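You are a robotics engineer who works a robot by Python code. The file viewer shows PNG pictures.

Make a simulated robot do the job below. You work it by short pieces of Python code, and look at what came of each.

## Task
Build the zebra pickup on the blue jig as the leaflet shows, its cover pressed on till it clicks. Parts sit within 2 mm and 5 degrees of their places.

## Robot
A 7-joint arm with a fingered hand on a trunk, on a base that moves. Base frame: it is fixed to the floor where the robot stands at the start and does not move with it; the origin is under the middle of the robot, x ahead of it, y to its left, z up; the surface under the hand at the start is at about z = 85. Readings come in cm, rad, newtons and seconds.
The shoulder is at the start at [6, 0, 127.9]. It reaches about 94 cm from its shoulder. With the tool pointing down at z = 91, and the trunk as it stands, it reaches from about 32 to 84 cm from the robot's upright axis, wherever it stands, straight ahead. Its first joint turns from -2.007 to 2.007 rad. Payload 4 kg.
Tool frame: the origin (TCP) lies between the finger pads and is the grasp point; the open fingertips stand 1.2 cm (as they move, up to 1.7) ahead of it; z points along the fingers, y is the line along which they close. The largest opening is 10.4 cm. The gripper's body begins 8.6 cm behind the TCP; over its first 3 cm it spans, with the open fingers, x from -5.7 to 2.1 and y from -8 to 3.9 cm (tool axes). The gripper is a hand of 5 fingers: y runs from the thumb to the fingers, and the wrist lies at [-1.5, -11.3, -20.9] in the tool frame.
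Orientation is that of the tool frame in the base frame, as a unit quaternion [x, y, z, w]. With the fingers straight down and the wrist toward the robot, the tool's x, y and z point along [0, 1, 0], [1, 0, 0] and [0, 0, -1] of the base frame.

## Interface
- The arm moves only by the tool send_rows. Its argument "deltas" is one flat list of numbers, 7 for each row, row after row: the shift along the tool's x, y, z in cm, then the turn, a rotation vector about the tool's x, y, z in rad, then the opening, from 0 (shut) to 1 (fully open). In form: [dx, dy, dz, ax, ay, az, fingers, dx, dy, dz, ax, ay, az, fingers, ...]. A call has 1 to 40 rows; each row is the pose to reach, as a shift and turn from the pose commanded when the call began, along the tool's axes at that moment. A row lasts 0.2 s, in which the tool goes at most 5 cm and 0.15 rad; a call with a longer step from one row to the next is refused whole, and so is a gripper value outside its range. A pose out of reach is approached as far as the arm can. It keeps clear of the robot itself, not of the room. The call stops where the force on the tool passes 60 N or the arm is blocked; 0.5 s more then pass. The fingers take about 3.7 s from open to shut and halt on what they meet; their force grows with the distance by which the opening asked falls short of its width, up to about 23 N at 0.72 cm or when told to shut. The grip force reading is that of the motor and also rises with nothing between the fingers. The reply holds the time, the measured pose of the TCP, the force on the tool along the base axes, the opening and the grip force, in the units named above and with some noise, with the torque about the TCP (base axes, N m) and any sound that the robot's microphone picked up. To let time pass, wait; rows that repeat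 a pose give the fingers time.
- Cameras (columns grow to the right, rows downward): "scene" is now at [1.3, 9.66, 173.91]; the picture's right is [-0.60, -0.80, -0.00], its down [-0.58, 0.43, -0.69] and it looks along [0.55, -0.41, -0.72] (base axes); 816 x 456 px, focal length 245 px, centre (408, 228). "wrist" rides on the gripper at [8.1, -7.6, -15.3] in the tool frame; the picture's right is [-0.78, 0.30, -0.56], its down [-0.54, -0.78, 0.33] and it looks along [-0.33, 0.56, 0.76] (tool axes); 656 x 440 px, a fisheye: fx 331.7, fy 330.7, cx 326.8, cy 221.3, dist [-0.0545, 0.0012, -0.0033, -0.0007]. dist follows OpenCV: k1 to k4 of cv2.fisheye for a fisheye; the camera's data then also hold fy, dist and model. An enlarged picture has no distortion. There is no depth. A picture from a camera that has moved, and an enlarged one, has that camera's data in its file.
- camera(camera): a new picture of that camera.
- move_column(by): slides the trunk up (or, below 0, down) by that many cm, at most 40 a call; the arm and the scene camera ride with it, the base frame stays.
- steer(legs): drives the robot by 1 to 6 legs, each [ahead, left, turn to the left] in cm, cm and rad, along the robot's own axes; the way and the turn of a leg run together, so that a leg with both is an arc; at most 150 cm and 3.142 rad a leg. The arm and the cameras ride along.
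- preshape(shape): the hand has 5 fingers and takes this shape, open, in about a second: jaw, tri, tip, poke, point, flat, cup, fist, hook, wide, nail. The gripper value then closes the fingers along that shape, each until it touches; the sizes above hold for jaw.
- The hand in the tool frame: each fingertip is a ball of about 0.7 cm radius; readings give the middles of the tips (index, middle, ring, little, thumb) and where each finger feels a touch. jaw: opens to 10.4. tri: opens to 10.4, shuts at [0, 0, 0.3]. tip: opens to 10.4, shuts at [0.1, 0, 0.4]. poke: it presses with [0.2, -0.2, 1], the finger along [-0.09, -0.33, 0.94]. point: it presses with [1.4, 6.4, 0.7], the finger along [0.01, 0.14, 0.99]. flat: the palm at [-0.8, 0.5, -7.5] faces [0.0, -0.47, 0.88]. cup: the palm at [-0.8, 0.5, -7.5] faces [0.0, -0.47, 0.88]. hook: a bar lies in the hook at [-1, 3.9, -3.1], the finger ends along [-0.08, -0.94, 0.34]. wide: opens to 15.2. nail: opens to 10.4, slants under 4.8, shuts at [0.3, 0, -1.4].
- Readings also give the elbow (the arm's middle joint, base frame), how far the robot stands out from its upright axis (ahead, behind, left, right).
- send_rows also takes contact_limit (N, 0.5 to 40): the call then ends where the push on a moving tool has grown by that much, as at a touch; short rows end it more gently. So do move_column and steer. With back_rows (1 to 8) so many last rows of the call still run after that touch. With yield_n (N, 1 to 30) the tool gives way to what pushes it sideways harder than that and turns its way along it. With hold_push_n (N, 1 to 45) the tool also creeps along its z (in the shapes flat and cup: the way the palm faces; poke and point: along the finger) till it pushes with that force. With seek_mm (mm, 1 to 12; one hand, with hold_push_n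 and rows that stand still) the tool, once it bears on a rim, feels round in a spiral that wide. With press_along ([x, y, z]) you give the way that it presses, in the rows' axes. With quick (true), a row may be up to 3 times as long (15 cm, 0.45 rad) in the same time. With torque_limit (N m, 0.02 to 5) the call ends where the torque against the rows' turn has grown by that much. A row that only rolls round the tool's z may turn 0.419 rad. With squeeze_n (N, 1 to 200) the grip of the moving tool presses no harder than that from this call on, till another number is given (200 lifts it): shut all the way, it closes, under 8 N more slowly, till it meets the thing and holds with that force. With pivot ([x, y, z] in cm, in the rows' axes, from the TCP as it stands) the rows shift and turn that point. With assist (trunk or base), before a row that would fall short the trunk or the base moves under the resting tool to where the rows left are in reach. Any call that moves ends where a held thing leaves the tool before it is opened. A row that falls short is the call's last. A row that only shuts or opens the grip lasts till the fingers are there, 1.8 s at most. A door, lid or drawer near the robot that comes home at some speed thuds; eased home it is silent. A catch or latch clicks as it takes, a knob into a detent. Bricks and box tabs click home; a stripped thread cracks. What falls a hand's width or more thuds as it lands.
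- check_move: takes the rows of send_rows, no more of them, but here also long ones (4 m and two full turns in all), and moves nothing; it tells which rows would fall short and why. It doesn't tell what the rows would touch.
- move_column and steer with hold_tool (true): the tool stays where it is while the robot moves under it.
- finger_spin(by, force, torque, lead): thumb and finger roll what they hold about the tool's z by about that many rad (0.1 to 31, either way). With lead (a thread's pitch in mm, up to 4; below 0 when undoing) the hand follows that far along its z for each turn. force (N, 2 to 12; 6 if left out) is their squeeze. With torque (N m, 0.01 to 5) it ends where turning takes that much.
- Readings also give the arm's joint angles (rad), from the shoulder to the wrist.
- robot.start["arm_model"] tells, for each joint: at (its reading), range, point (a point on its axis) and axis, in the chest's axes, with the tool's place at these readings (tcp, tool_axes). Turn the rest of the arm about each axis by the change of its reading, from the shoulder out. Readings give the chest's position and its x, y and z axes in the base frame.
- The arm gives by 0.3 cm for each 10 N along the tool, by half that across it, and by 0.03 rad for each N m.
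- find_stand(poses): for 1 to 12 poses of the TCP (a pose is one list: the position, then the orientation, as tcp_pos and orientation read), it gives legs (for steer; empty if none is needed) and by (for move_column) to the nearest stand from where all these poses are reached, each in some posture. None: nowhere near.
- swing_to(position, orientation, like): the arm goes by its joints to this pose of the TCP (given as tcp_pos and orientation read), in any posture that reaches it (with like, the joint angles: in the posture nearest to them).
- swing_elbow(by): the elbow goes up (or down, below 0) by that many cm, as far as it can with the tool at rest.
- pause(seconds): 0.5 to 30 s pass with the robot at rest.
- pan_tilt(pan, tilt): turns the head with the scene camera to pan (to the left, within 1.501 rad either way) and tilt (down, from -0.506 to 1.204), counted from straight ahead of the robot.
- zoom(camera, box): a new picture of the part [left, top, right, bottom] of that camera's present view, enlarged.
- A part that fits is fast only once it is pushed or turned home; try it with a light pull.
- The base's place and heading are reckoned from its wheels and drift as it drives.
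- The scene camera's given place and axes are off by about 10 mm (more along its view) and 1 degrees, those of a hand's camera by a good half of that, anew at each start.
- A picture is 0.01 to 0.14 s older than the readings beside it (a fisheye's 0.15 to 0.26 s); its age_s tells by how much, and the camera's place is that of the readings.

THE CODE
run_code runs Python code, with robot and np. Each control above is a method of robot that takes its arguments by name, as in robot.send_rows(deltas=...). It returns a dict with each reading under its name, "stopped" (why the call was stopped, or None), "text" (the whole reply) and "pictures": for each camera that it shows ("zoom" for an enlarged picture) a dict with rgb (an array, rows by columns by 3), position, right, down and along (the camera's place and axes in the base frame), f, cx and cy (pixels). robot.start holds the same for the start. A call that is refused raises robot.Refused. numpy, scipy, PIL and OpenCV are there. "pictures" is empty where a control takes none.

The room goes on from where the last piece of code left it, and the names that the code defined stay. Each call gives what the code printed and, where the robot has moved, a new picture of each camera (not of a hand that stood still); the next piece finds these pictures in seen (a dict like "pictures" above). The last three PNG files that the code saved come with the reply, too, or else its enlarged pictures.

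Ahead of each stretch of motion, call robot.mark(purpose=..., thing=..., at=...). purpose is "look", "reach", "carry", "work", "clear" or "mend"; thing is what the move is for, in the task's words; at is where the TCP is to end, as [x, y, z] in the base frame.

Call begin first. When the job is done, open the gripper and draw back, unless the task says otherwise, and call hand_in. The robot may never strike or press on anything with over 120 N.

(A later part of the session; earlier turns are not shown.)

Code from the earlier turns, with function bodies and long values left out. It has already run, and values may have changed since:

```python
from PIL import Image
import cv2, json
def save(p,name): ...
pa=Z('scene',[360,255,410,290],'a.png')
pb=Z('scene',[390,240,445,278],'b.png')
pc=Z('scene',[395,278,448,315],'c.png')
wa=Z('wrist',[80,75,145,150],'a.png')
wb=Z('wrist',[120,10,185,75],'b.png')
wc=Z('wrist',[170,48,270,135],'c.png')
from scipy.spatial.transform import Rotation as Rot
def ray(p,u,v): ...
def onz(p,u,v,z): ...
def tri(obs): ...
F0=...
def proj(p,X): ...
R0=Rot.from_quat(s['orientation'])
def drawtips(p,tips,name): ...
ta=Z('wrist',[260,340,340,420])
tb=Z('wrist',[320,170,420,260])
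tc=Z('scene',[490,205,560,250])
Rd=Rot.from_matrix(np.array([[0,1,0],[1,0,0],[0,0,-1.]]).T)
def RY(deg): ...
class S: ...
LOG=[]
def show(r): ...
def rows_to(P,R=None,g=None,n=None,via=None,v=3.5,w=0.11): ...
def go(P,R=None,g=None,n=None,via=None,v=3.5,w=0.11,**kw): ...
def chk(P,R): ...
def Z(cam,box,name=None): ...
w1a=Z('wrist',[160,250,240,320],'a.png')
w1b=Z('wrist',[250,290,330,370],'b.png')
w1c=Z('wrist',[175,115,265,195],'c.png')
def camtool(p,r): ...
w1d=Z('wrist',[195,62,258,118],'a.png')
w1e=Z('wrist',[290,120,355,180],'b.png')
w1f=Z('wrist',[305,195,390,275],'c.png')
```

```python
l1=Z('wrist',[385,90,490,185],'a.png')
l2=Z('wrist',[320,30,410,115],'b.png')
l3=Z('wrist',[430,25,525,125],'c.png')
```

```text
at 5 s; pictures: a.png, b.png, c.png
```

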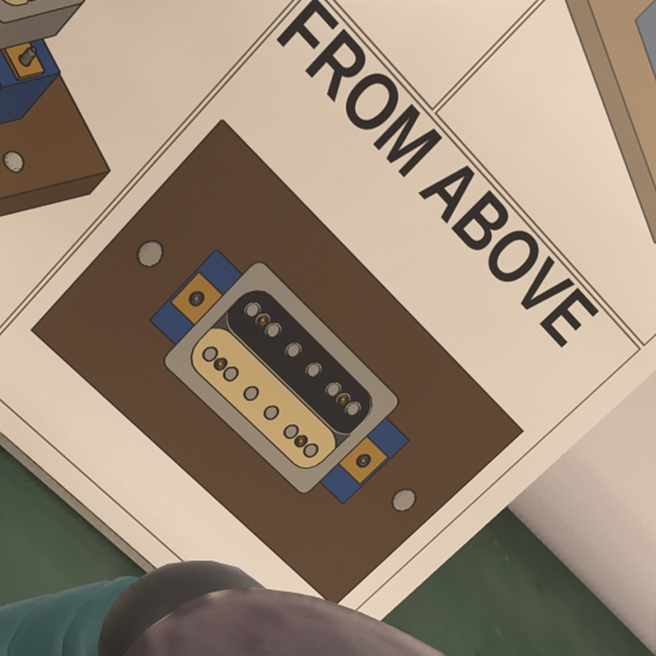

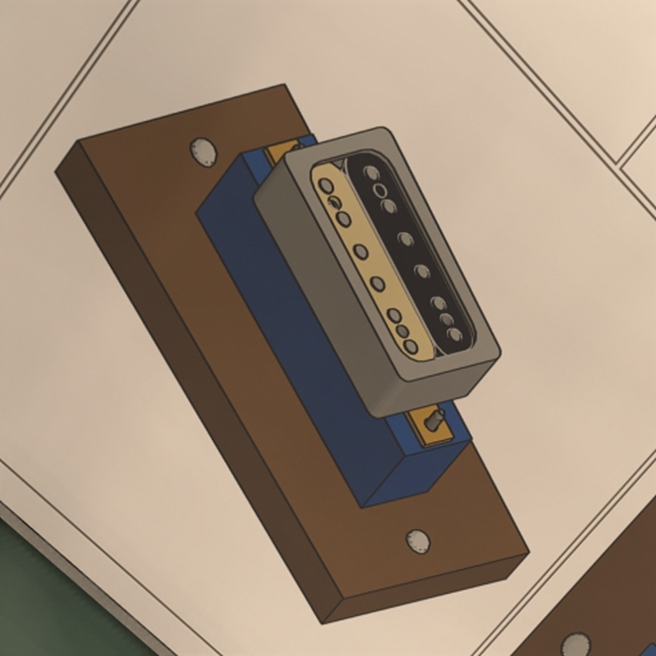

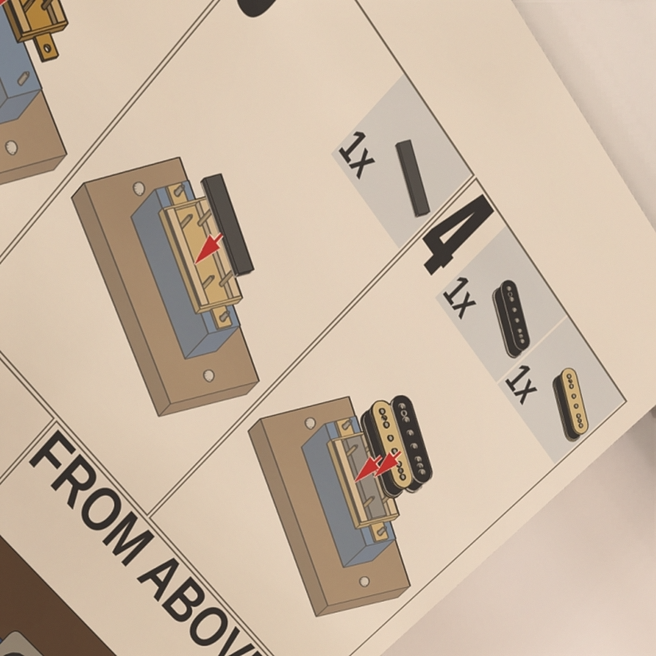

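```python
from scipy.optimize import least_squares
F={k:list(v) for k,v in F0.items()}
def add(p,**kw):
    for k,uv in kw.items(): F.setdefault(k,[]).append((p,uv[0],uv[1]))
add(w1a,jpinL=(393,255),jBL=(391,139),jFL=(257,352),screwL=(156,218))
add(pc,screwL=(210,302),bdBR=(558,57))
add(w1b,jpinR=(375,290),jBR=(427,207),jFRb=(257,444),bdBR=(561,135))
add(w1c,holeL=(104,159),holeR=(583,494),pBL=(287,175),pFL=(225,248),pBR=(518,340),pFR=(466,416),rBL=(226,114),rFL=(88,262),rBR=(594,379),rFR=(494,532))
add(wb,rBL=(304,324),rFL=(180,340),rBR=(479,509),rFR=(369,535),spot1=(381,301))
add(pa,rBL=(349,288),rBR=(549,222),spot1=(271,229))
add(w1d,crL=(224,237),crR=(484,440),spot1=(197,425))
add(w1e,bkL=(250,255),bkR=(446,411),spot2=(552,589),spot3=(536,599))
add(wc,spot2=(408,363),spot3=(396,362),spot4=(170,478))
add(pb,spot2=(383,166),spot3=(382,176))
add(w1f,mBR=(546,430),mFR=(527,503),spot4=(196,433))
TIPS=[]  # (pic,u,v,tool point, sigma cm)
ft0=robot.start['fingertips']; ft1=S.last['fingertips']
TIPS+=[(tb,131,316,ft0[0],.06),(tb,243,402,ft0[1],.06),(tb,380,459,ft0[2],.06),(ta,290,335,ft0[4],.15),(w1f,184,336,ft1[0],.05),(w1f,335,440,ft1[1],.05),(w1b,433,462,ft1[4],.2)]
CT=np.array([8.07,-7.7,-15.34]); CM=Rot.from_matrix((camtool(wa,robot.start)[1]+camtool(w1a,S.last)[1])/2).as_matrix()
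CAL={'wrist':np.zeros(6),'scene':np.zeros(6)}; NOI={}
def corr(p,c=None,n=None):
    c=CAL[p['cam']] if c is None else c
    if n is None: n=NOI.get((p['cam'],p['stop']),np.zeros(6))
    c=c+n
    M=np.array([p['right'],p['down'],p['along']]).T
    M2=M@Rot.from_rotvec(c[3:]).as_matrix()
    q={k:v for k,v in p.items()}; q['position']=p['position']+M@c[:3]; q['right'],q['down'],q['along']=M2.T
    return q
def toolcam(p,c=None):
    q=dict(p); q['position']=CT; q['right'],q['down'],q['along']=CM.T
    return corr(q,c,np.zeros(6))
LEVEL=[['jpinL','jpinR'],['jBL','jFL','jFR','jBR'],['crL','crR','bkL','bkR'],['spot1','spot2','spot3','spot4'],['cvBL','cvFL','cvFR','cvBR']]
PT={}
def bundle(verbose=True):
    keys=[k for k in F if len({(o[0]['cam'],o[0]['stop']) for o in F[k]})>1]
    stops=sorted({(o[0]['cam'],o[0]['stop']) for k in keys for o in F[k]})
    x0=np.r_[CAL['wrist'],CAL['scene'],np.zeros(6*len(stops)),np.concatenate([tri([(corr(p),u,v) for p,u,v in F[k]])[0] for k in keys])]
    def res(x,det=False):
        c={'wrist':x[:6],'scene':x[6:12]}; n={s:x[12+6*i:18+6*i] for i,s in enumerate(stops)}
        X=dict(zip(keys,x[12+6*len(stops):].reshape(-1,3)))
        out=[c['wrist'][:3]/.6,c['wrist'][3:]/.011,c['scene'][:3]/1.2,c['scene'][3:]/.018]
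        for s in stops: out+=[n[s][:3]/.03,n[s][3:]/.001]
        cache={}
        for k in keys:
            for p,u,v in F[k]:
                if id(p) not in cache: cache[id(p)]=corr(p,c[p['cam']],n[(p['cam'],p['stop'])])
                e=proj(cache[id(p)],X[k])-(u,v); out.append(e/1.5)
                if det and np.abs(e).max()>3: print('  res',k,p['cam'],p['stop'],e)
        for p,u,v,t,sg in TIPS:
            q=toolcam(p,c['wrist']); e=(proj(q,t)-(u,v))*((np.array(t)-q['position'])@q['along'])/p['f']; out.append(e/sg)
            if det: print('  tip',t,e)
        for L in LEVEL:
            z=np.array([X[k][2] for k in L if k in X]); out.append((z-z.mean())/.02)
        return np.concatenate(out)
    sol=least_squares(res,x0,loss='soft_l1')
    x=sol.x; CAL['wrist']=x[:6]; CAL['scene']=x[6:12]
    for i,s in enumerate(stops): NOI[s]=x[12+6*i:18+6*i]
    PT.update(dict(zip(keys,x[12+6*len(stops):].reshape(-1,3))))
    sd=np.sqrt(np.diag(np.linalg.inv(sol.jac.T@sol.jac)))
    print('cost',sol.cost,'wrist',x[:3],np.degrees(x[3:6]),'sd',sd[:3],np.degrees(sd[3:6]),'\nscene',x[6:9],np.degrees(x[9:12]))
    if verbose:
        res(x,True)
        for s in stops: print(s,NOI[s][:3],np.degrees(NOI[s][3:]))
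        for k in keys: print(k,PT[k])
bundle()
```

```text
cost 13.294343792747519 wrist [-0.154 -0.636 -0.489] [0.186 0.7   0.316] sd [0.072 0.093 0.228] [0.217 0.167 0.126] 
scene [-0.507  0.124  1.679] [0.711 0.349 0.546]
  res jFRb wrist 0 [-3.204  1.093]
  tip [0.56, 5.78, 0.3] [0.01  0.024]
  tip [-1.09, 5.93, 0.38] [ 0.017 -0.117]
  tip [-2.8, 5.89, -0.04] [0.014 0.044]
  tip [0.05, -5.88, 0.24] [-0.079 -0.077]
  tip [0.8, 3.66, 0.43] [-0.029  0.027]
  tip [-0.94, 3.68, 0.37] [ 0.008 -0.034]
  tip [0.04, -3.83, 0.32] [-0.067  0.046]
('scene', 0) [-0.     0.     0.001] [0.002 0.001 0.001]
('wrist', 0) [0.001 0.002 0.003] [-0.032  0.003  0.008]
('wrist', 2) [-0.001 -0.001 -0.003] [ 0.03  -0.001 -0.008]
jpinL [ 38.426 -18.831  89.004]
jpinR [ 36.18  -26.831  88.999]
jBL [ 39.893 -18.634  88.271]
jFL [ 37.28  -17.882  88.269]
jFR [ 34.729 -27.066  88.272]
jBR [ 37.325 -27.787  88.271]
jFRb [ 34.678 -27.064  86.102]
screwR [ 35.601 -28.897  86.067]
holeL [ 52.424 -13.867  86.35 ]
holeR [ 50.168 -21.854  86.382]
pBL [ 52.656 -16.162  87.507]
pBR [ 51.603 -20.013  87.502]
pFL [ 50.969 -15.689  87.511]
pFR [ 49.902 -19.536  87.498]
crL [ 60.335 -14.209  86.466]
crR [ 59.288 -18.044  86.467]
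bkL [ 58.024 -27.707  86.468]
bkR [ 56.962 -31.564  86.468]
mBL [ 48.407 -31.55   85.833]
mFL [ 47.225 -31.224  85.815]
mFR [ 45.636 -36.963  87.083]
mBR [ 46.911 -37.337  87.065]
cvBL [ 55.701 -36.409  87.045]
cvFL [ 51.76  -35.303  87.044]
cvFR [ 49.848 -42.168  87.043]
cvBR [ 53.786 -43.253  87.043]
screwL [ 38.994 -16.763  86.037]
bdBR [ 39.11  -31.127  85.906]
rBL [ 53.929 -15.159  86.652]
rFL [ 50.433 -14.143  86.631]
rBR [ 52.18  -21.565  86.626]
rFR [ 48.737 -20.565  86.595]
spot1 [ 58.078 -14.701  85.439]
spot2 [ 55.438 -34.645  85.439]
spot3 [ 55.108 -34.338  85.435]
spot4 [ 45.798 -32.088  85.442]
at 5 s; pictures: none, as the robot has not moved
```

```python
def frame(a,b):
    a=np.array(a);b=np.array(b); c=(a+b)/2; d=a-b; yaw=np.degrees(np.arctan2(-d[0],d[1])); return c,yaw,np.linalg.norm(d)
def loc(X,c,yaw):
    v=RY(yaw).inv().apply(np.array(X)-c); v[...,2]*=-1; return v
pcn,pyaw,L=frame(PT['holeL'],PT['holeR']); print(pcn,pyaw,L)
jc,jyaw,L=frame(PT['jpinL'],PT['jpinR']); print(jc,jyaw,L)
q=corr(w1c)
for uv in [(190,380),(222,398),(452,553),(482,570),(594,402)]:
    print(uv,loc(onz(q,*uv,86.22),pcn,pyaw))
for k in ['rBL','rFL','rBR','rFR','pBL','pFL','pBR','pFR']: print(k,loc(PT[k],pcn,pyaw))
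def ortho(p,c,yaw,z,w=12,h=7,s=70,name=None,grid=True):
    # rectified top view at height z; right = -tool x, up = +tool y
    q=corr(p); R=RY(yaw); c=np.array([c[0],c[1],z])
    src=[];dst=[]
    for a,b in [(-1,-1),(1,-1),(1,1),(-1,1)]:
        src.append(proj(q,c+R.apply([-a*2,-b*2,0]))); dst.append([(w/2+a*2)*s,(h/2+b*2)*s])
    H=cv2.getPerspectiveTransform(np.float32(src),np.float32(dst))
    im=cv2.warpPerspective(p['rgb'],H,(int(w*s),int(h*s)),flags=cv2.INTER_CUBIC)
    if grid:
        for i in range(-int(w/2),int(w/2)+1):
            for j in range(-int(h/2),int(h/2)+1):
                cv2.circle(im,(int((w/2+i)*s),int((h/2+j)*s)),2 if (i or j) else 4,(255,0,0),-1)
    if name: Image.fromarray(im).save(name)
    return im
ortho(w1c,pcn,pyaw,86.22,name='a.png');
```

```text
[ 51.296 -17.86   86.366] -15.7692984893125 8.299987869424026
[ 37.303 -22.831  89.002] -15.67586668169658 8.309166289651236
(190, 380) [ 1.396 -2.266 -0.146]
(222, 398) [ 0.912 -2.217 -0.146]
(452, 553) [-2.973 -2.225 -0.146]
(482, 570) [-3.48  -2.177 -0.146]
(594, 402) [-3.546  1.791 -0.146]
rBL [3.315 1.799 0.286]
rFL [ 3.343 -1.841  0.265]
rBR [-3.324  1.858  0.26 ]
rFR [-3.298 -1.728  0.229]
pBL [2.004 0.847 1.141]
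pFL [ 2.001 -0.905  1.145]
pBR [-1.988  0.88   1.136]
pFR [-1.992 -0.886  1.132]
at 5 s; pictures: a.png
```

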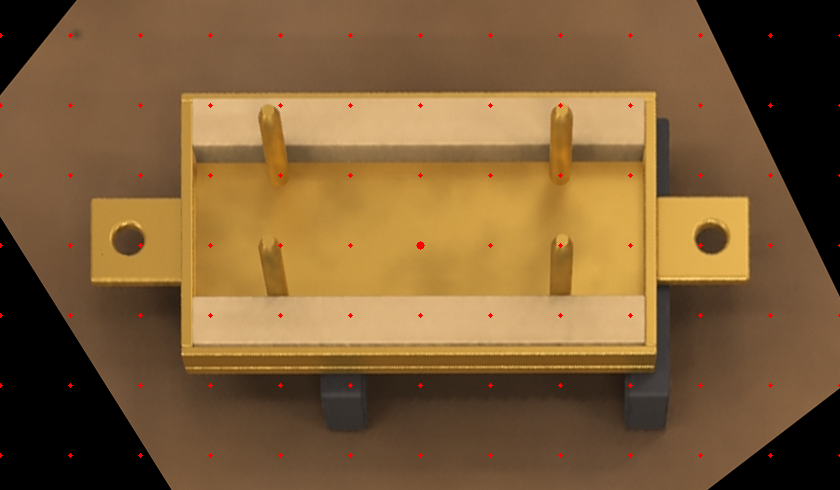

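```python
def sync(k=1.0,kr=0.5):
    r=S.last
    S.P=S.P+k*(np.array(r['tcp_pos'])-S.P)
    S.R=Rot.from_rotvec(kr*(Rot.from_quat(r['orientation'])*S.R.inv()).as_rotvec())*S.R
sync()
G=pcn+RY(pyaw).apply([-0.05,0,0]); G[2]=86.8
r=go(G+[0,0,2.6],RY(pyaw),g=0.5,via=[(49,-19,96)])
def boxat(cam,X,half):
    p=dict(robot.camera(camera=cam)['pictures'][cam]); p['cam']=cam;p['stop']=len(LOG)
    u=proj(corr(p),X); H,W=p['rgb'].shape[:2]
    return [max(0,u[0]-half),max(0,u[1]-half),min(W,u[0]+half),min(H,u[1]+half)]
def ZA(cam,X,half,name=None): return Z(cam,boxat(cam,X,half),name)
w2a=ZA('wrist',pcn+RY(pyaw).apply([2.6,0,0]),55,'a.png')
w2b=ZA('wrist',pcn+RY(pyaw).apply([-2.4,0,0]),55,'b.png')
s2=ZA('scene',pcn+[0,0,1],20,'c.png')
```

```text
t: 6.8
tcp_pos: [51.09, -18.08, 89.59]
orientation: [0.798, 0.602, -0.002, -0.001]
ft_force: [0.2, -0.6, -0.6]
wrist_torque: [0.02, -0.02, 0.02]
opening: 5.19
finger_force: 0.0
shape: tri
fingertips: [[0.79, 3.31, 0.5], [-0.78, 3.41, 0.36], [-2.52, -0.6, -5.48], [-3.64, -0.84, -6.26], [0.0, -3.37, 0.19]]
joint angles: [1.356, 1.644, 1.086, 1.883, 0.651, -0.817, -1.871]
elbow: [13.36, -34.25, 125.52]
joints allow a turn about the tool's z of: [1.222, -0.524]
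trunk travel left (down, up): [-85.9, 13.1]
robot x, y, heading: [-0.05, -0.17, 0.002]
stands out: [57.5, 27.6, 27.6, 41.2]
chest position: [0.07, -0.05, 127.88]
chest axes: [[1.0, 0.0, -0.001], [0.0, 1.0, 0.0008], [0.001, -0.0008, 1.0]]
head pan, tilt: [-0.639, 0.808]
cmd [ 51.283 -17.909  89.4  ] err [-0.193 -0.171  0.19 ] rot err deg [-0.047  0.252 -0.17 ]
at 7 s; pictures: scene, wrist, a.png, b.png, c.png
```

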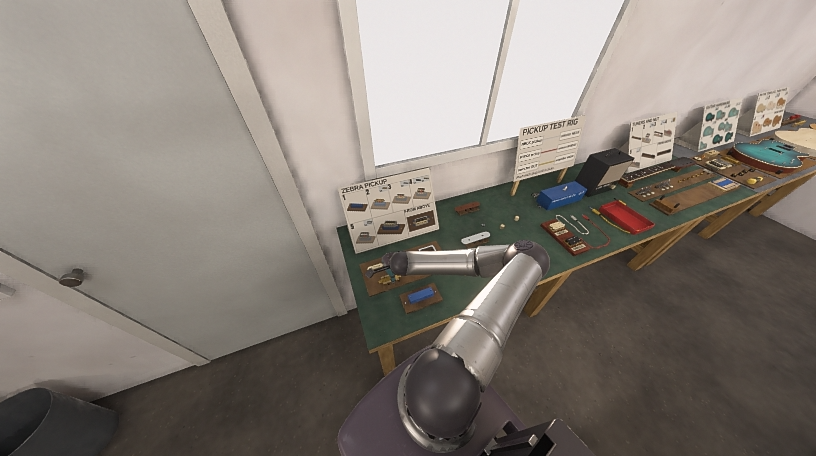

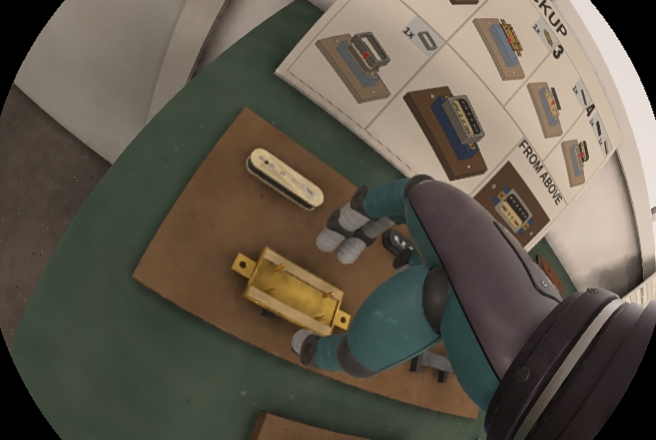

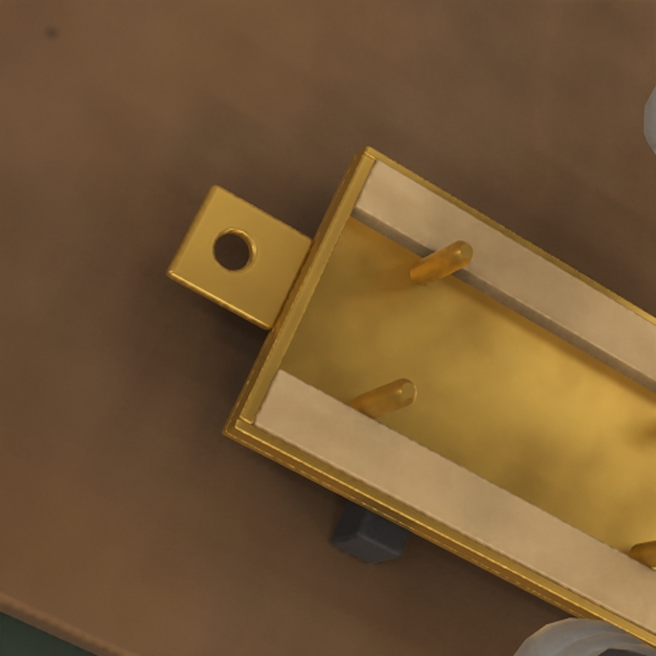

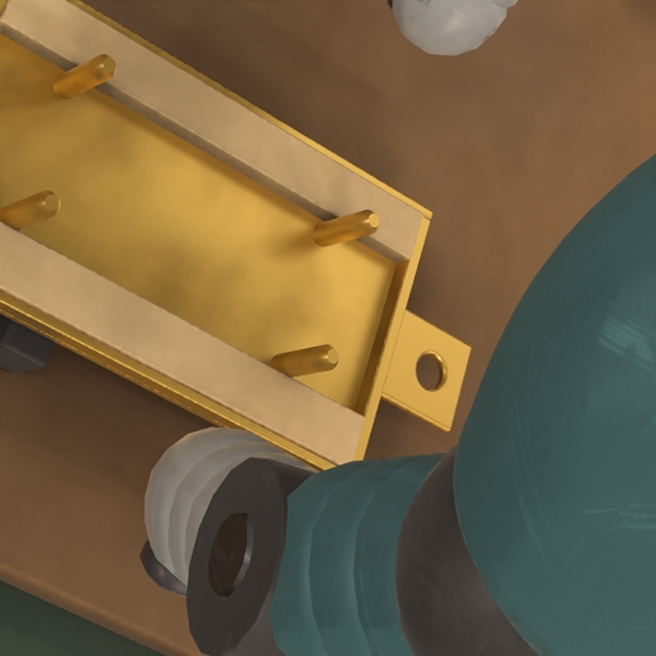

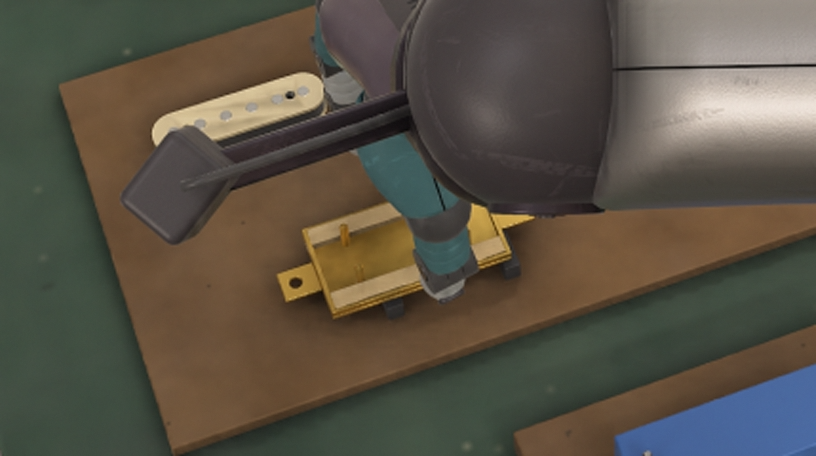

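```python
pc3=Z('scene',[395,278,448,315])
print({a:b for a,b in pc3.items() if a!='rgb'})
g1=cv2.cvtColor(pc['rgb'],cv2.COLOR_RGB2GRAY).astype(np.float32)[80:,150:700]; g2=cv2.cvtColor(pc3['rgb'],cv2.COLOR_RGB2GRAY).astype(np.float32)[80:,150:700]
W=np.eye(2,3,dtype=np.float32); print(cv2.findTransformECC(g1,g2,W,cv2.MOTION_TRANSLATION))
print(proj(corr(pc,n=np.zeros(6)),jc),proj(corr(pc3),jc))
print(camtool(w2a,S.last))
add(w2a,holeL=(235,249),pBL=(463,251),pFL=(407,390),rBL=(369,147),rFL=(235,424))
add(w2b,holeR=(431,370),pBR=(372,220),pFR=(331,356),rBR=(433,214))
for k in ['holeL','holeR','pBL','pBR','pFL','pFR']:
    p,u,v=F[k][-1]; print(k,onz(corr(p),u,v,PT[k][2])-PT[k])
w2c=ZA('wrist',(PT['crL']+PT['crR'])/2,50,'a.png')
w2d=Z('wrist',[305,205,385,280],'b.png')
w2e=Z('wrist',[395,335,465,395],'c.png')
```

```text
{'position': array([  1.45,   9.75, 173.95]), 'right': array([-0.596, -0.803,  0.   ]), 'down': array([-0.582,  0.431, -0.69 ]), 'along': array([ 0.554, -0.411, -0.724]), 'f': 3023.8, 'cx': 241.6, 'cy': -616.2, 'age_s': 0.021, 'cam': 'scene', 'stop': 3}
(0.9850559486234011, array([[1.   , 0.   , 2.599],
       [0.   , 1.   , 1.498]], dtype=float32))
[400.994 185.066] [403.783 186.41 ]
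(array([  8.075,  -7.878, -15.315]), array([[-0.775, -0.537, -0.333],
       [ 0.297, -0.775,  0.558],
       [-0.557,  0.334,  0.76 ]]))
holeL [-0.076  0.035  0.   ]
holeR [-0.066  0.029  0.   ]
pBL [-0.055  0.063  0.   ]
pBR [-0.072  0.032  0.   ]
pFL [-0.077  0.045  0.   ]
pFR [-0.089  0.033  0.   ]
at 7 s; pictures: a.png, b.png, c.png
```

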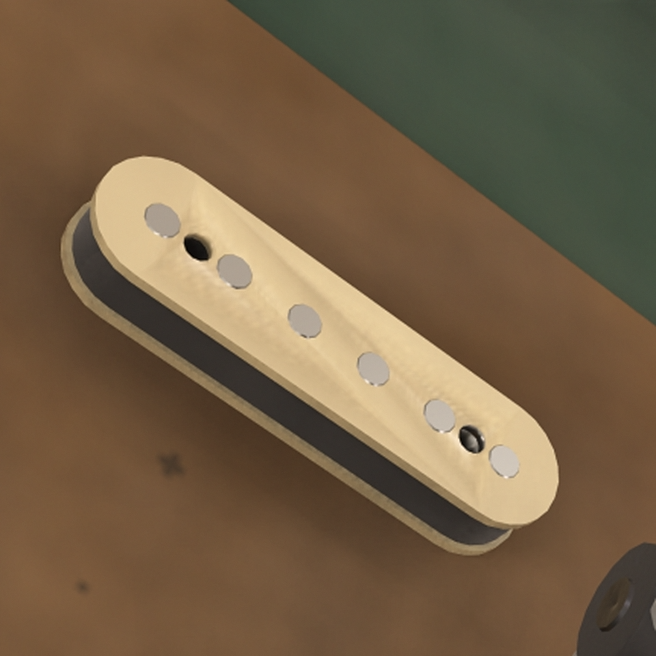

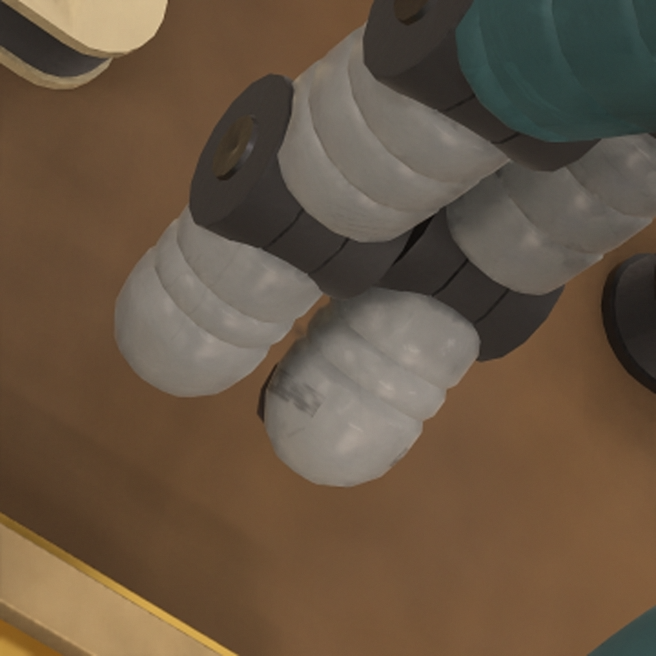

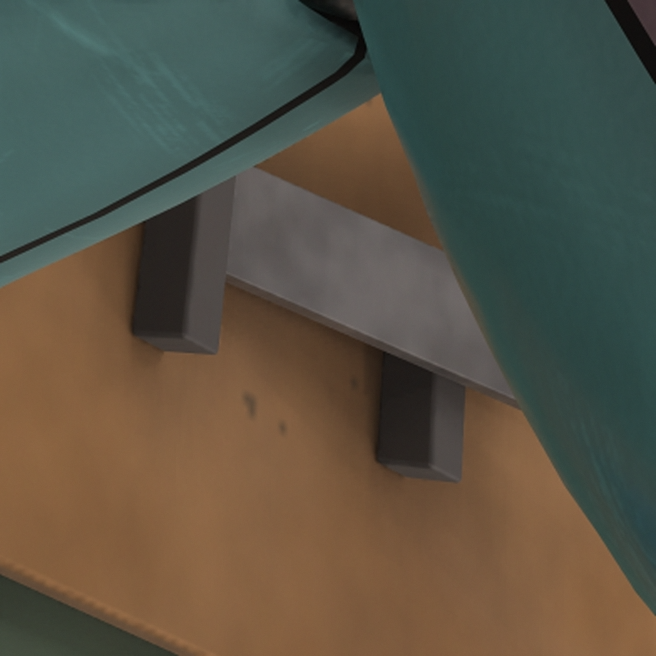

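```python
add(w2c,crL=(197,247),crR=(471,439),spot1=(171,464))
add(w2e,spot4=(250,404))
ft=S.last['fingertips']
TIPS+=[(w2d,190,321,ft[0],.06),(w2d,340,412,ft[1],.06)]
CT=np.array([8.08,-7.68,-15.33])
CM=Rot.from_matrix((camtool(wa,robot.start)[1]+camtool(w1a,LOG[1])[1]+camtool(w2a,LOG[2])[1])/3).as_matrix()
bundle()
def toolpose(p=None):
    if p is None: p=robot.camera(camera='wrist')['pictures']['wrist']
    M=np.array([p['right'],p['down'],p['along']]).T
    R=Rot.from_matrix(M@CM.T); return p['position']-R.apply(CT),R
for p in (wa,w1a,w2a):
    P,R=toolpose(p); print(P,(R*Rd.inv()).as_euler('xyz',degrees=True))
```

```text
cost 18.40231044585592 wrist [-0.12  -0.581 -0.465] [0.275 0.635 0.254] sd [0.065 0.077 0.22 ] [0.177 0.151 0.108] 
scene [-0.302  0.137  1.7  ] [0.696 0.229 0.481]
  tip [0.56, 5.78, 0.3] [0.023 0.039]
  tip [-1.09, 5.93, 0.38] [ 0.033 -0.097]
  tip [-2.8, 5.89, -0.04] [0.033 0.067]
  tip [0.05, -5.88, 0.24] [-0.094 -0.048]
  tip [0.8, 3.66, 0.43] [-0.021  0.042]
  tip [-0.94, 3.68, 0.37] [ 0.019 -0.014]
  tip [0.04, -3.83, 0.32] [-0.076  0.07 ]
  tip [0.79, 3.31, 0.5] [-0.04  -0.007]
  tip [-0.78, 3.41, 0.36] [-0.038 -0.124]
('scene', 0) [-0.     0.     0.001] [0.002 0.001 0.001]
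('wrist', 0) [ 0.002 -0.004  0.008] [-0.035  0.01   0.009]
('wrist', 2) [-0.006  0.015 -0.037] [ 0.025 -0.015 -0.02 ]
('wrist', 3) [ 0.006 -0.009  0.018] [0.006 0.006 0.009]
jpinL [ 38.369 -18.836  89.023]
jpinR [ 36.143 -26.833  89.016]
jBL [ 39.835 -18.635  88.291]
jFL [ 37.222 -17.89   88.289]
jFR [ 34.686 -27.072  88.292]
jBR [ 37.288 -27.785  88.289]
jFRb [ 34.645 -27.071  86.111]
screwR [ 35.564 -28.899  86.08 ]
holeL [ 52.33  -13.849  86.397]
holeR [ 50.11  -21.83   86.404]
pBL [ 52.597 -16.133  87.512]
pBR [ 51.532 -19.987  87.529]
pFL [ 50.887 -15.667  87.54 ]
pFR [ 49.821 -19.513  87.531]
crL [ 60.28  -14.158  86.472]
crR [ 59.225 -18.006  86.479]
bkL [ 57.979 -27.662  86.478]
bkR [ 56.924 -31.519  86.477]
mBL [ 48.372 -31.523  85.844]
mFL [ 47.189 -31.2    85.826]
mFR [ 45.618 -36.94   87.083]
mBR [ 46.893 -37.312  87.066]
cvBL [ 55.678 -36.366  87.048]
cvFL [ 51.735 -35.268  87.047]
cvFR [ 49.836 -42.134  87.045]
cvBR [ 53.774 -43.211  87.045]
screwL [ 38.937 -16.769  86.047]
bdBR [ 39.086 -31.128  85.901]
rBL [ 53.851 -15.131  86.677]
rFL [ 50.358 -14.126  86.66 ]
rBR [ 52.063 -21.533  86.7  ]
rFR [ 48.675 -20.544  86.617]
spot1 [ 58.016 -14.663  85.45 ]
spot2 [ 55.407 -34.6    85.448]
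spot3 [ 55.076 -34.294  85.444]
spot4 [ 45.773 -32.068  85.451]
[ 21.277 -51.293 110.279] [ 0.171 -0.025  0.005]
[ 37.416 -24.392  96.838] [ -0.233  -0.109 -15.018]
[ 50.927 -18.008  89.57 ] [ -0.03    0.181 -15.88 ]
at 7 s; pictures: none, as the robot has not moved
```

```python
def sync(k=1.0,kr=1.0):
    P,R=toolpose()
    S.P=S.P+k*(P-S.P)
    S.R=Rot.from_rotvec(kr*(R*S.R.inv()).as_rotvec())*S.R
def brief(r):
    S.last=r; LOG.append(r)
    skip=('joint angles','elbow','trunk','robot x','stands','chest','head pan','shape','orientation')
    print('; '.join(l for l in r['text'].split('\n') if not l.startswith(skip)))
def eul(R): return (R*Rd.inv()).as_euler('xyz',degrees=True)
def go(P,R=None,g=None,n=None,via=None,v=3.5,w=0.11,**kw):
    rows,P,R,g=rows_to(P,R,g,n,via,v,w)
    r=robot.send_rows(deltas=rows,**kw)
    S.P,S.R,S.g=P,R,g
    brief(r); Pm,Rm=toolpose()
    print('  cmd',S.P,'is',Pm,'err',Pm-S.P,'euler',eul(Rm),'stopped',r['stopped'])
    if r['stopped']: S.P=Pm
    return r
def grip(g,n=1,**kw):
    r=robot.send_rows(deltas=[0,0,0,0,0,0,float(g)]*n,**kw); S.g=g; brief(r); Pm,Rm=toolpose(); print('  is',Pm,eul(Rm)); return r
pcn,pyaw,L=frame(PT['holeL'],PT['holeR']); print(pcn,pyaw,L)
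jc,jyaw,L=frame(PT['jpinL'],PT['jpinR']); print(jc,jyaw,L)
sync(1,0.5)
G=pcn+RY(pyaw).apply([-0.05,0,0]); G[2]=86.8
r=go(G,RY(pyaw),g=0.5,n=5,contact_limit=4)
```

```text
[ 51.22 -17.84  86.4 ] -15.542665495709176 8.284340932360001
[ 37.256 -22.834  89.02 ] -15.554174243689339 8.300584969092201
t: 8.4; tcp_pos: [51.74, -17.85, 86.83]; ft_force: [-0.4, -0.6, 3.5]; wrist_torque: [0.0, 0.04, 0.0]; opening: 5.19; finger_force: 0.0; fingertips: [[0.79, 3.31, 0.5], [-0.81, 3.3, 0.35], [-2.52, -0.6, -5.48], [-3.64, -0.84, -6.26], [0.0, -3.37, 0.19]]; touch: [-, [-1.33, 3.25, 1.17], -, -, [0.32, -3.79, 1.26]]; joints allow a turn about the tool's z of: [0.873, -3.316]
  cmd [ 51.207 -17.888  86.8  ] is [ 51.554 -17.878  86.696] err [ 0.348  0.01  -0.104] euler [  0.031   0.145 -15.919] stopped None
at 8 s; pictures: scene, wrist
```

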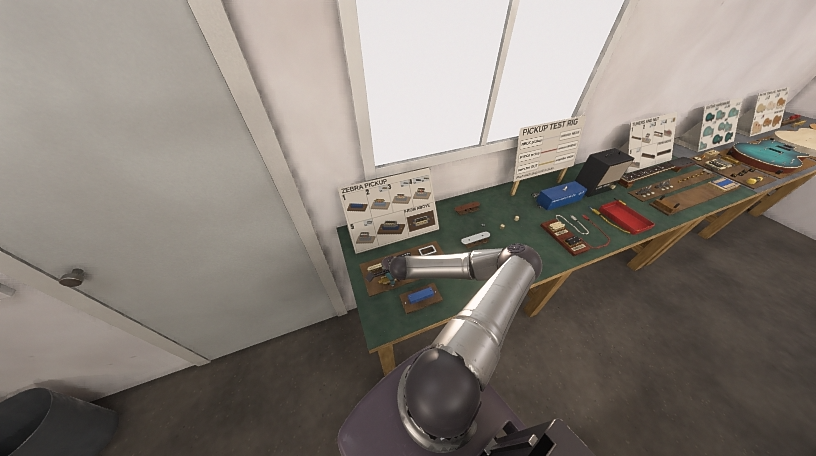

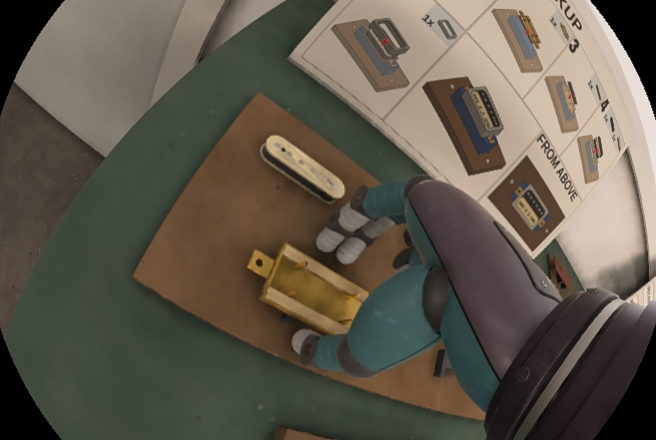

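```python
S.P=np.array([51.55,-17.9,86.75])
G[2]=86.85
r=go(G,RY(pyaw),g=0.43,n=3)
r=grip(0.0,n=2,squeeze_n=8)
w3a=ZA('wrist',pcn,75,'a.png')
s3=ZA('scene',pcn+[0,0,0],14,'b.png')
```

```text
t: 9.8; tcp_pos: [51.37, -17.73, 86.67]; ft_force: [-0.4, 1.3, 3.8]; wrist_torque: [-0.02, -0.04, 0.03]; opening: 4.59; finger_force: 0.0; fingertips: [[0.89, 2.98, 0.48], [-0.79, 3.02, 0.37], [-2.52, -0.6, -5.48], [-3.6, -0.76, -6.21], [0.02, -3.11, 0.31]]; touch: [[1.2, 3.12, 1.09], [-1.24, 2.8, 1.16], -, -, [0.36, -3.51, 1.19]]; joints allow a turn about the tool's z of: [0.873, -3.316]
  cmd [ 51.207 -17.888  86.85 ] is [ 51.294 -17.778  86.739] err [ 0.087  0.109 -0.111] euler [  0.197   0.097 -15.363] stopped None
t: 11.5; tcp_pos: [51.33, -17.8, 86.79]; ft_force: [-0.2, -0.5, 2.6]; mean force: [0.02, 0.04, 3.19]; wrist_torque: [0.01, -0.05, -0.04]; opening: 3.25; finger_force: 8.4; fingertips: [[0.81, 2.17, 0.43], [-0.85, 2.24, 0.42], [-2.39, -0.84, -6.03], [-3.6, -0.86, -6.67], [0.01, -2.46, 0.29]]; touch: [[1.08, 1.99, 0.72], [-0.83, 1.74, 0.23], -, -, [-0.03, -1.95, 0.27]]; joints allow a turn about the tool's z of: [0.873, -3.316]
  is [ 51.22  -17.857  86.766] [  0.088   0.161 -15.417]
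at 12 s; pictures: scene, wrist, a.png, b.png
```

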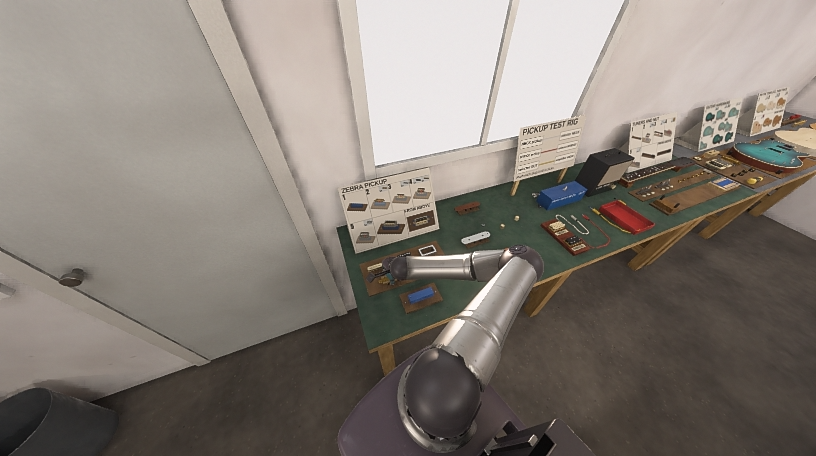

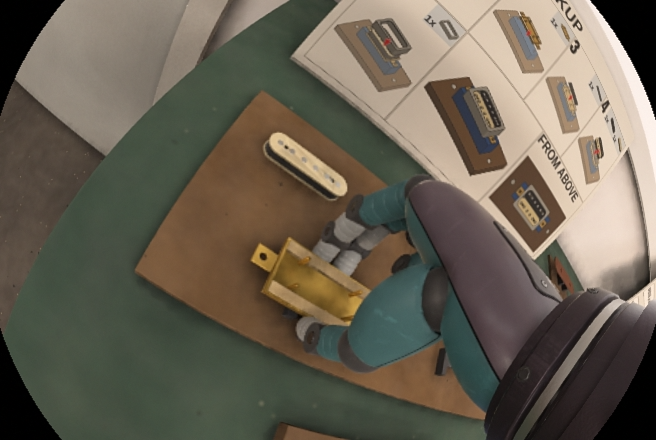

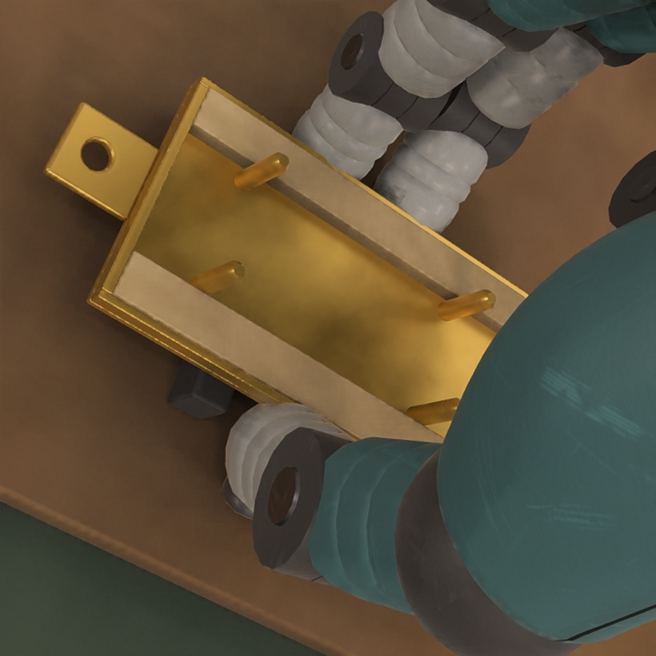

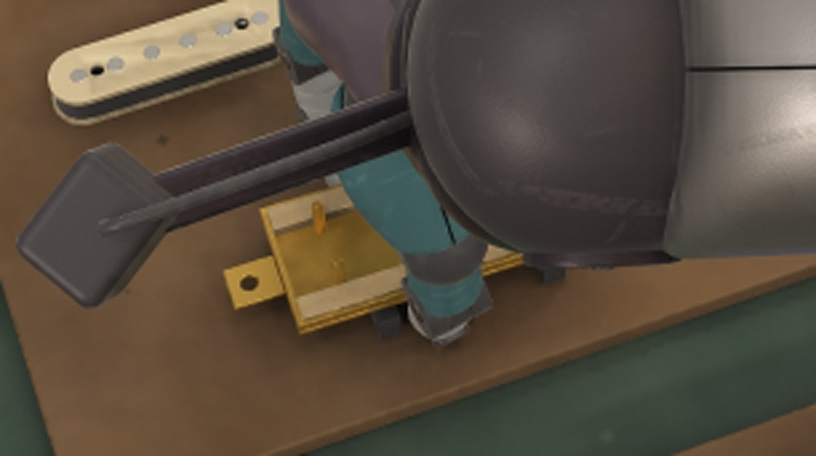

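```python
q=corr(w2a)
for uv in [(216,185),(167,273),(313,239),(270,327)]: print(loc(onz(q,*uv,86.4),pcn,pyaw))
q=corr(w2b)
for uv in [(471,347),(450,430)]: print(loc(onz(q,*uv,86.4),pcn,pyaw))
# model axes: x left, y back, z DOWN (as tool)
PM={'holeL':(4.15,0,0),'holeR':(-4.15,0,0),'pBL':(2,.885,-1.13),'pFL':(2,-.885,-1.13),'pBR':(-2,.885,-1.13),'pFR':(-2,-.885,-1.13),
'rBL':(3.325,1.82,-.27),'rFL':(3.325,-1.82,-.27),'rBR':(-3.325,1.82,-.27),'rFR':(-3.325,-1.82,-.27),'eBL':(4.65,.6,0),'eFL':(4.65,-.6,0),'eBR':(-4.65,.6,0),'eFR':(-4.65,-.6,0)}
def fitpose(obs,P0,R0,prior=(1,1,1,.3,.3,.3)):
    qs={id(p):corr(p) for p,_,_ in obs}
    def res(x):
        R=R0*Rot.from_rotvec(x[3:]); P=P0+x[:3]
        return np.concatenate([(proj(qs[id(p)],P+R.apply(m))-uv)/1.5 for p,m,uv in obs]+[x/np.array(prior)])
    s=least_squares(res,np.zeros(6),loss='soft_l1'); x=s.x
    R=R0*Rot.from_rotvec(x[3:]); P=P0+x[:3]
    sd=np.sqrt(np.diag(np.linalg.inv(s.jac.T@s.jac)))
    print('pose',P,'euler',eul(R),'rel(x,y,z deg)',np.degrees(x[3:]),'sd',sd[:3],np.degrees(sd[3:]),'\n res',np.round(s.fun[:-6]*1.5,1))
    return P,R
def O(p,M,**kw): return [(p,np.array(M[k],float),np.array(v,float)) for k,v in kw.items()]
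Pp,Rp=fitpose(O(w2a,PM,holeL=(235,249),pBL=(463,251),pFL=(407,390),rBL=(369,147),rFL=(235,424),eBL=(216,185),eFL=(167,273))+O(w2b,PM,holeR=(431,370),pBR=(372,220),pFR=(331,356),rBR=(433,214)),pcn,RY(pyaw))
Pp,Rp=fitpose(O(w3a,PM,holeL=(98,154),pBL=(283,161),pFL=(238,269),pBR=(490,298),rBL=(205,77),rFL=(101,290),eBL=(82,102),eFL=(44,171))+O(s3,PM,holeL=(249,283),pBL=(319,204)),pcn,RY(pyaw))
```

```text
[ 4.664  0.552 -0.   ]
[ 4.694 -0.623 -0.   ]
[ 3.376  0.567 -0.   ]
[ 3.388 -0.601 -0.   ]
[-4.664  0.555 -0.   ]
[-4.668 -0.581 -0.   ]
pose [ 51.221 -17.848  86.367] euler [ -0.486  -0.392 -15.673] rel(x,y,z deg) [-0.391 -0.486  0.132] sd [0.021 0.032 0.057] [0.565 0.388 0.179] 
 res [-1.9  0.2  0.8  0.1 -1.9 -0.7 -1.3 -0.2  0.1  0.9  1.9 -2.   3.1  0.9  0.6  1.1  0.5  0.6 -0.2 -0.3 -0.9 -1.2]
pose [ 51.247 -17.877  86.331] euler [ -0.622   0.755 -17.349] rel(x,y,z deg) [ 0.765 -0.61   1.802] sd [0.034 0.039 0.065] [0.948 0.599 0.344] 
 res [-0.4 -0.1 -0.4 -0.5  0.1 -0.3  0.2  0.  -1.8  0.7 -0.9  3.9  4.  -1.4  4.3 -0.2  0.4 -0.1 -1.2  0.8]
at 12 s; pictures: none, as the robot has not moved
```

```python
def rel(Pp,Rp):
    Pt,Rt=toolpose(); return Rt.inv().apply(Pp-Pt),Rt.inv()*Rp
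def tool_for(Pw,Rw,pr,Rr):
    Rt=Rw*Rr.inv(); return np.array(Pw)-Rt.apply(pr),Rt
pr,Rr=rel(Pp,RY(-17.2)); print(pr,np.degrees(Rr.as_rotvec()))
Pt,Rt=tool_for([jc[0],jc[1],89.85],RY(jyaw),pr,Rr); print(Pt,eul(Rt))
robot.mark(purpose='carry',thing='base plate',at=[float(Pt[0]),float(Pt[1]),88.9])
r=go(Pt,Rt,via=[S.P+[0,0,7],Pt+[0,0,4]],n=13)
w4a=ZA('wrist',PT['jpinL']+[0,-1,0.3],45,'a.png')
w4b=ZA('wrist',jc+[0,0,1],75,'b.png')
s4=ZA('scene',jc+[0,0,0],14,'c.png')
```

```text
[-0.014  0.032  0.435] [-0.162 -0.085  1.783]
[ 37.229 -22.814  90.285] [  0.088   0.161 -13.771]
t: 14.8; tcp_pos: [37.2, -22.79, 90.25]; ft_force: [-0.6, -0.3, 0.1]; wrist_torque: [0.02, -0.02, -0.02]; opening: 3.21; finger_force: 7.6; fingertips: [[0.81, 2.17, 0.43], [-0.85, 2.24, 0.42], [-2.52, -0.46, -6.63], [-3.67, -0.43, -7.04], [0.01, -2.46, 0.29]]; touch: [[0.76, 1.67, 0.39], [-0.76, 1.71, 0.25], -, -, [0.01, -2.04, 0.22]]; joints allow a turn about the tool's z of: [1.047, -3.665]
  cmd [ 37.229 -22.814  90.285] is [ 37.166 -22.801  90.285] err [-0.063  0.013  0.001] euler [  0.272   0.124 -13.916] stopped None
at 15 s; pictures: scene, wrist, a.png, b.png, c.png
```

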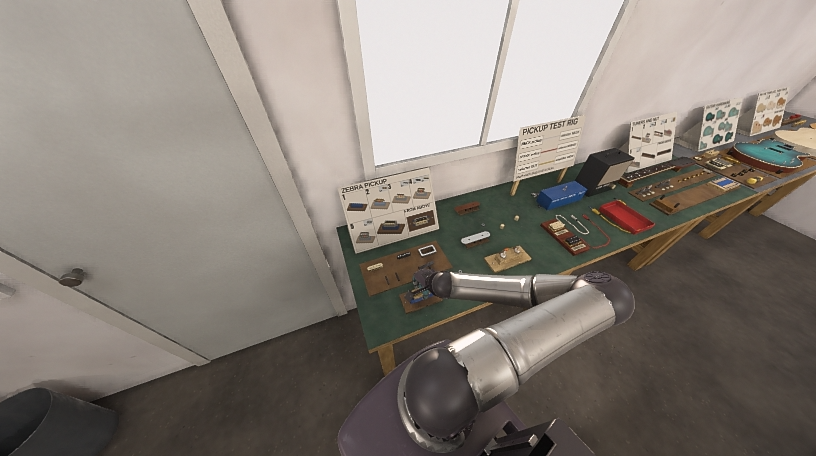

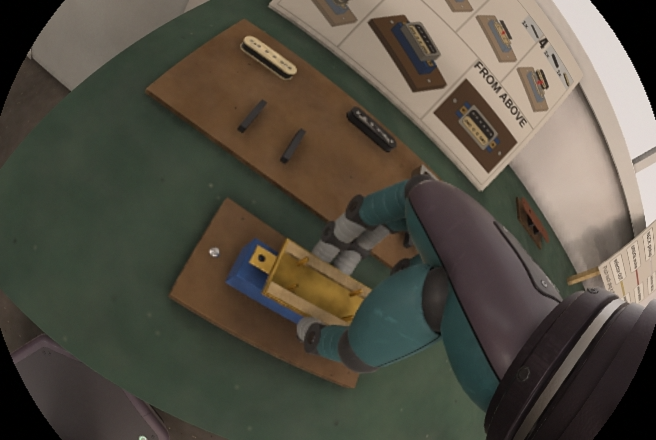

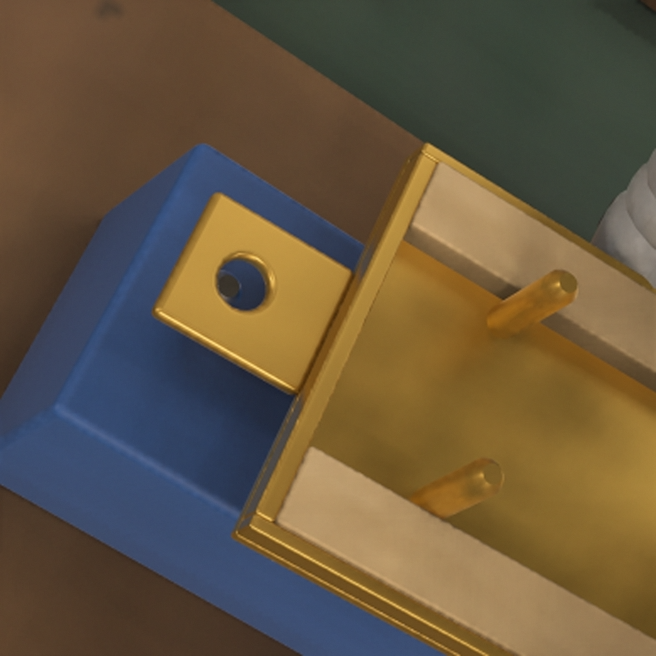

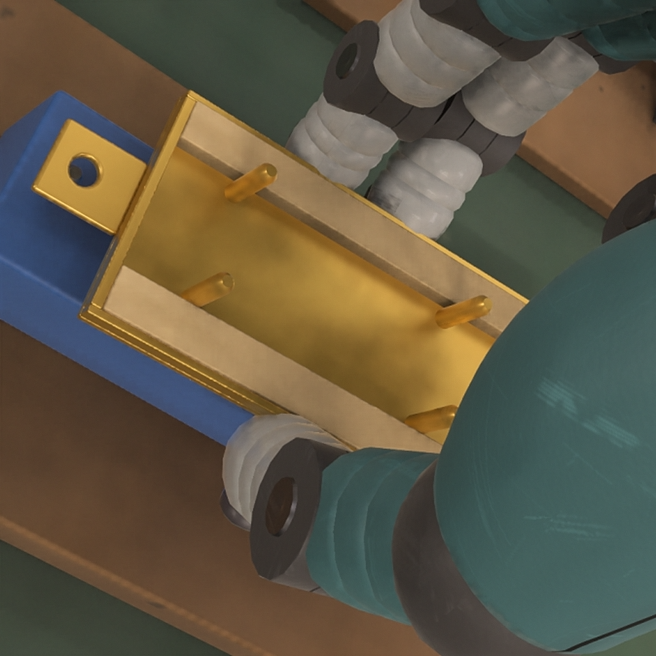

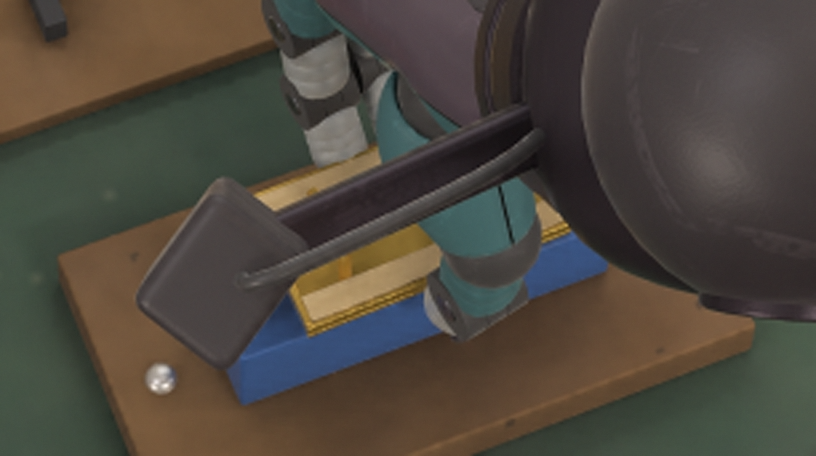

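```python
add(w4a,jpinL=(228,286),jBL=(202,143),jFL=(54,408))
add(s4,screwL=(160,379))
for k in ['jpinL','jBL','jFL','screwL']:
    p,u,v=F[k][-1]; print(k,onz(corr(p),u,v,PT[k][2])-PT[k])
PM.update({'eBL':(4.67,.585,0),'eFL':(4.67,-.585,0),'bFL':(3.34,-1.83,0.13),'bFR':(-3.34,-1.83,0.13)})
Pp,Rp=fitpose(O(w4a,PM,holeL=(246,281),pBL=(567,283),pFL=(492,473),rBL=(426,143),rFL=(251,520),eBL=(217,193),eFL=(153,313))+O(w4b,PM,holeL=(86,170),pBL=(271,171),pFL=(227,281),pBR=(485,304))+O(s4,PM,bFL=(309,335)),np.array([jc[0],jc[1],89.85]),RY(jyaw))
print(rel(Pp,Rp)[0],np.degrees(rel(Pp,Rp)[1].as_rotvec()))
def overlay(p,segs,name,pts=[],scale=1):
    q=corr(p); im=cv2.resize(p['rgb'],None,fx=scale,fy=scale,interpolation=cv2.INTER_CUBIC)
    f=lambda X: tuple(int(round(t*16)) for t in (proj(q,X)+0.0)*scale)
    for a,b in segs: cv2.line(im,f(a),f(b),(255,0,0),1,cv2.LINE_AA,4)
    for a in pts: cv2.circle(im,f(a),32,(0,255,0),-1,cv2.LINE_AA,4)
    Image.fromarray(im).save(name)
def poly(P,R,L): 
    W=[P+R.apply(x) for x in L]; return list(zip(W,W[1:]+W[:1]))
def platesegs(P,R): return poly(P,R,[PM[k] for k in('rBL','rFL','rFR','rBR')])+poly(P,R,[PM['bFL'],PM['bFR']])
js=poly(np.zeros(3),Rot.identity(),[PT[k] for k in('jBL','jFL','jFR','jBR')])
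overlay(s4,platesegs(Pp,Rp)+js,'a.png',scale=1.5); overlay(w4b,platesegs(Pp,Rp)+js,'b.png',scale=1.5)
```

```text
jpinL [ 0.047 -0.072  0.   ]
jBL [ 0.058 -0.042  0.   ]
jFL [ 0.04 -0.04  0.  ]
screwL [-0.001  0.045  0.   ]
pose [ 37.153 -22.773  89.908] euler [ -2.353   1.141 -14.994] rel(x,y,z deg) [ 1.13  -2.359 -0.583] sd [0.032 0.031 0.068] [0.57  0.549 0.265] 
 res [-2.7  0.4 -1.   0.2 -0.8  0.2 -0.4  1.   0.8  4.   1.  -3.3  2.7 -3.  -1.9 -0.  -0.6 -0.   0.2 -0.3  1.5 -0.1  1.6 -3.2]
[ 0.022 -0.019  0.378] [ 1.036 -2.613  1.059]
at 15 s; pictures: a.png, b.png
```

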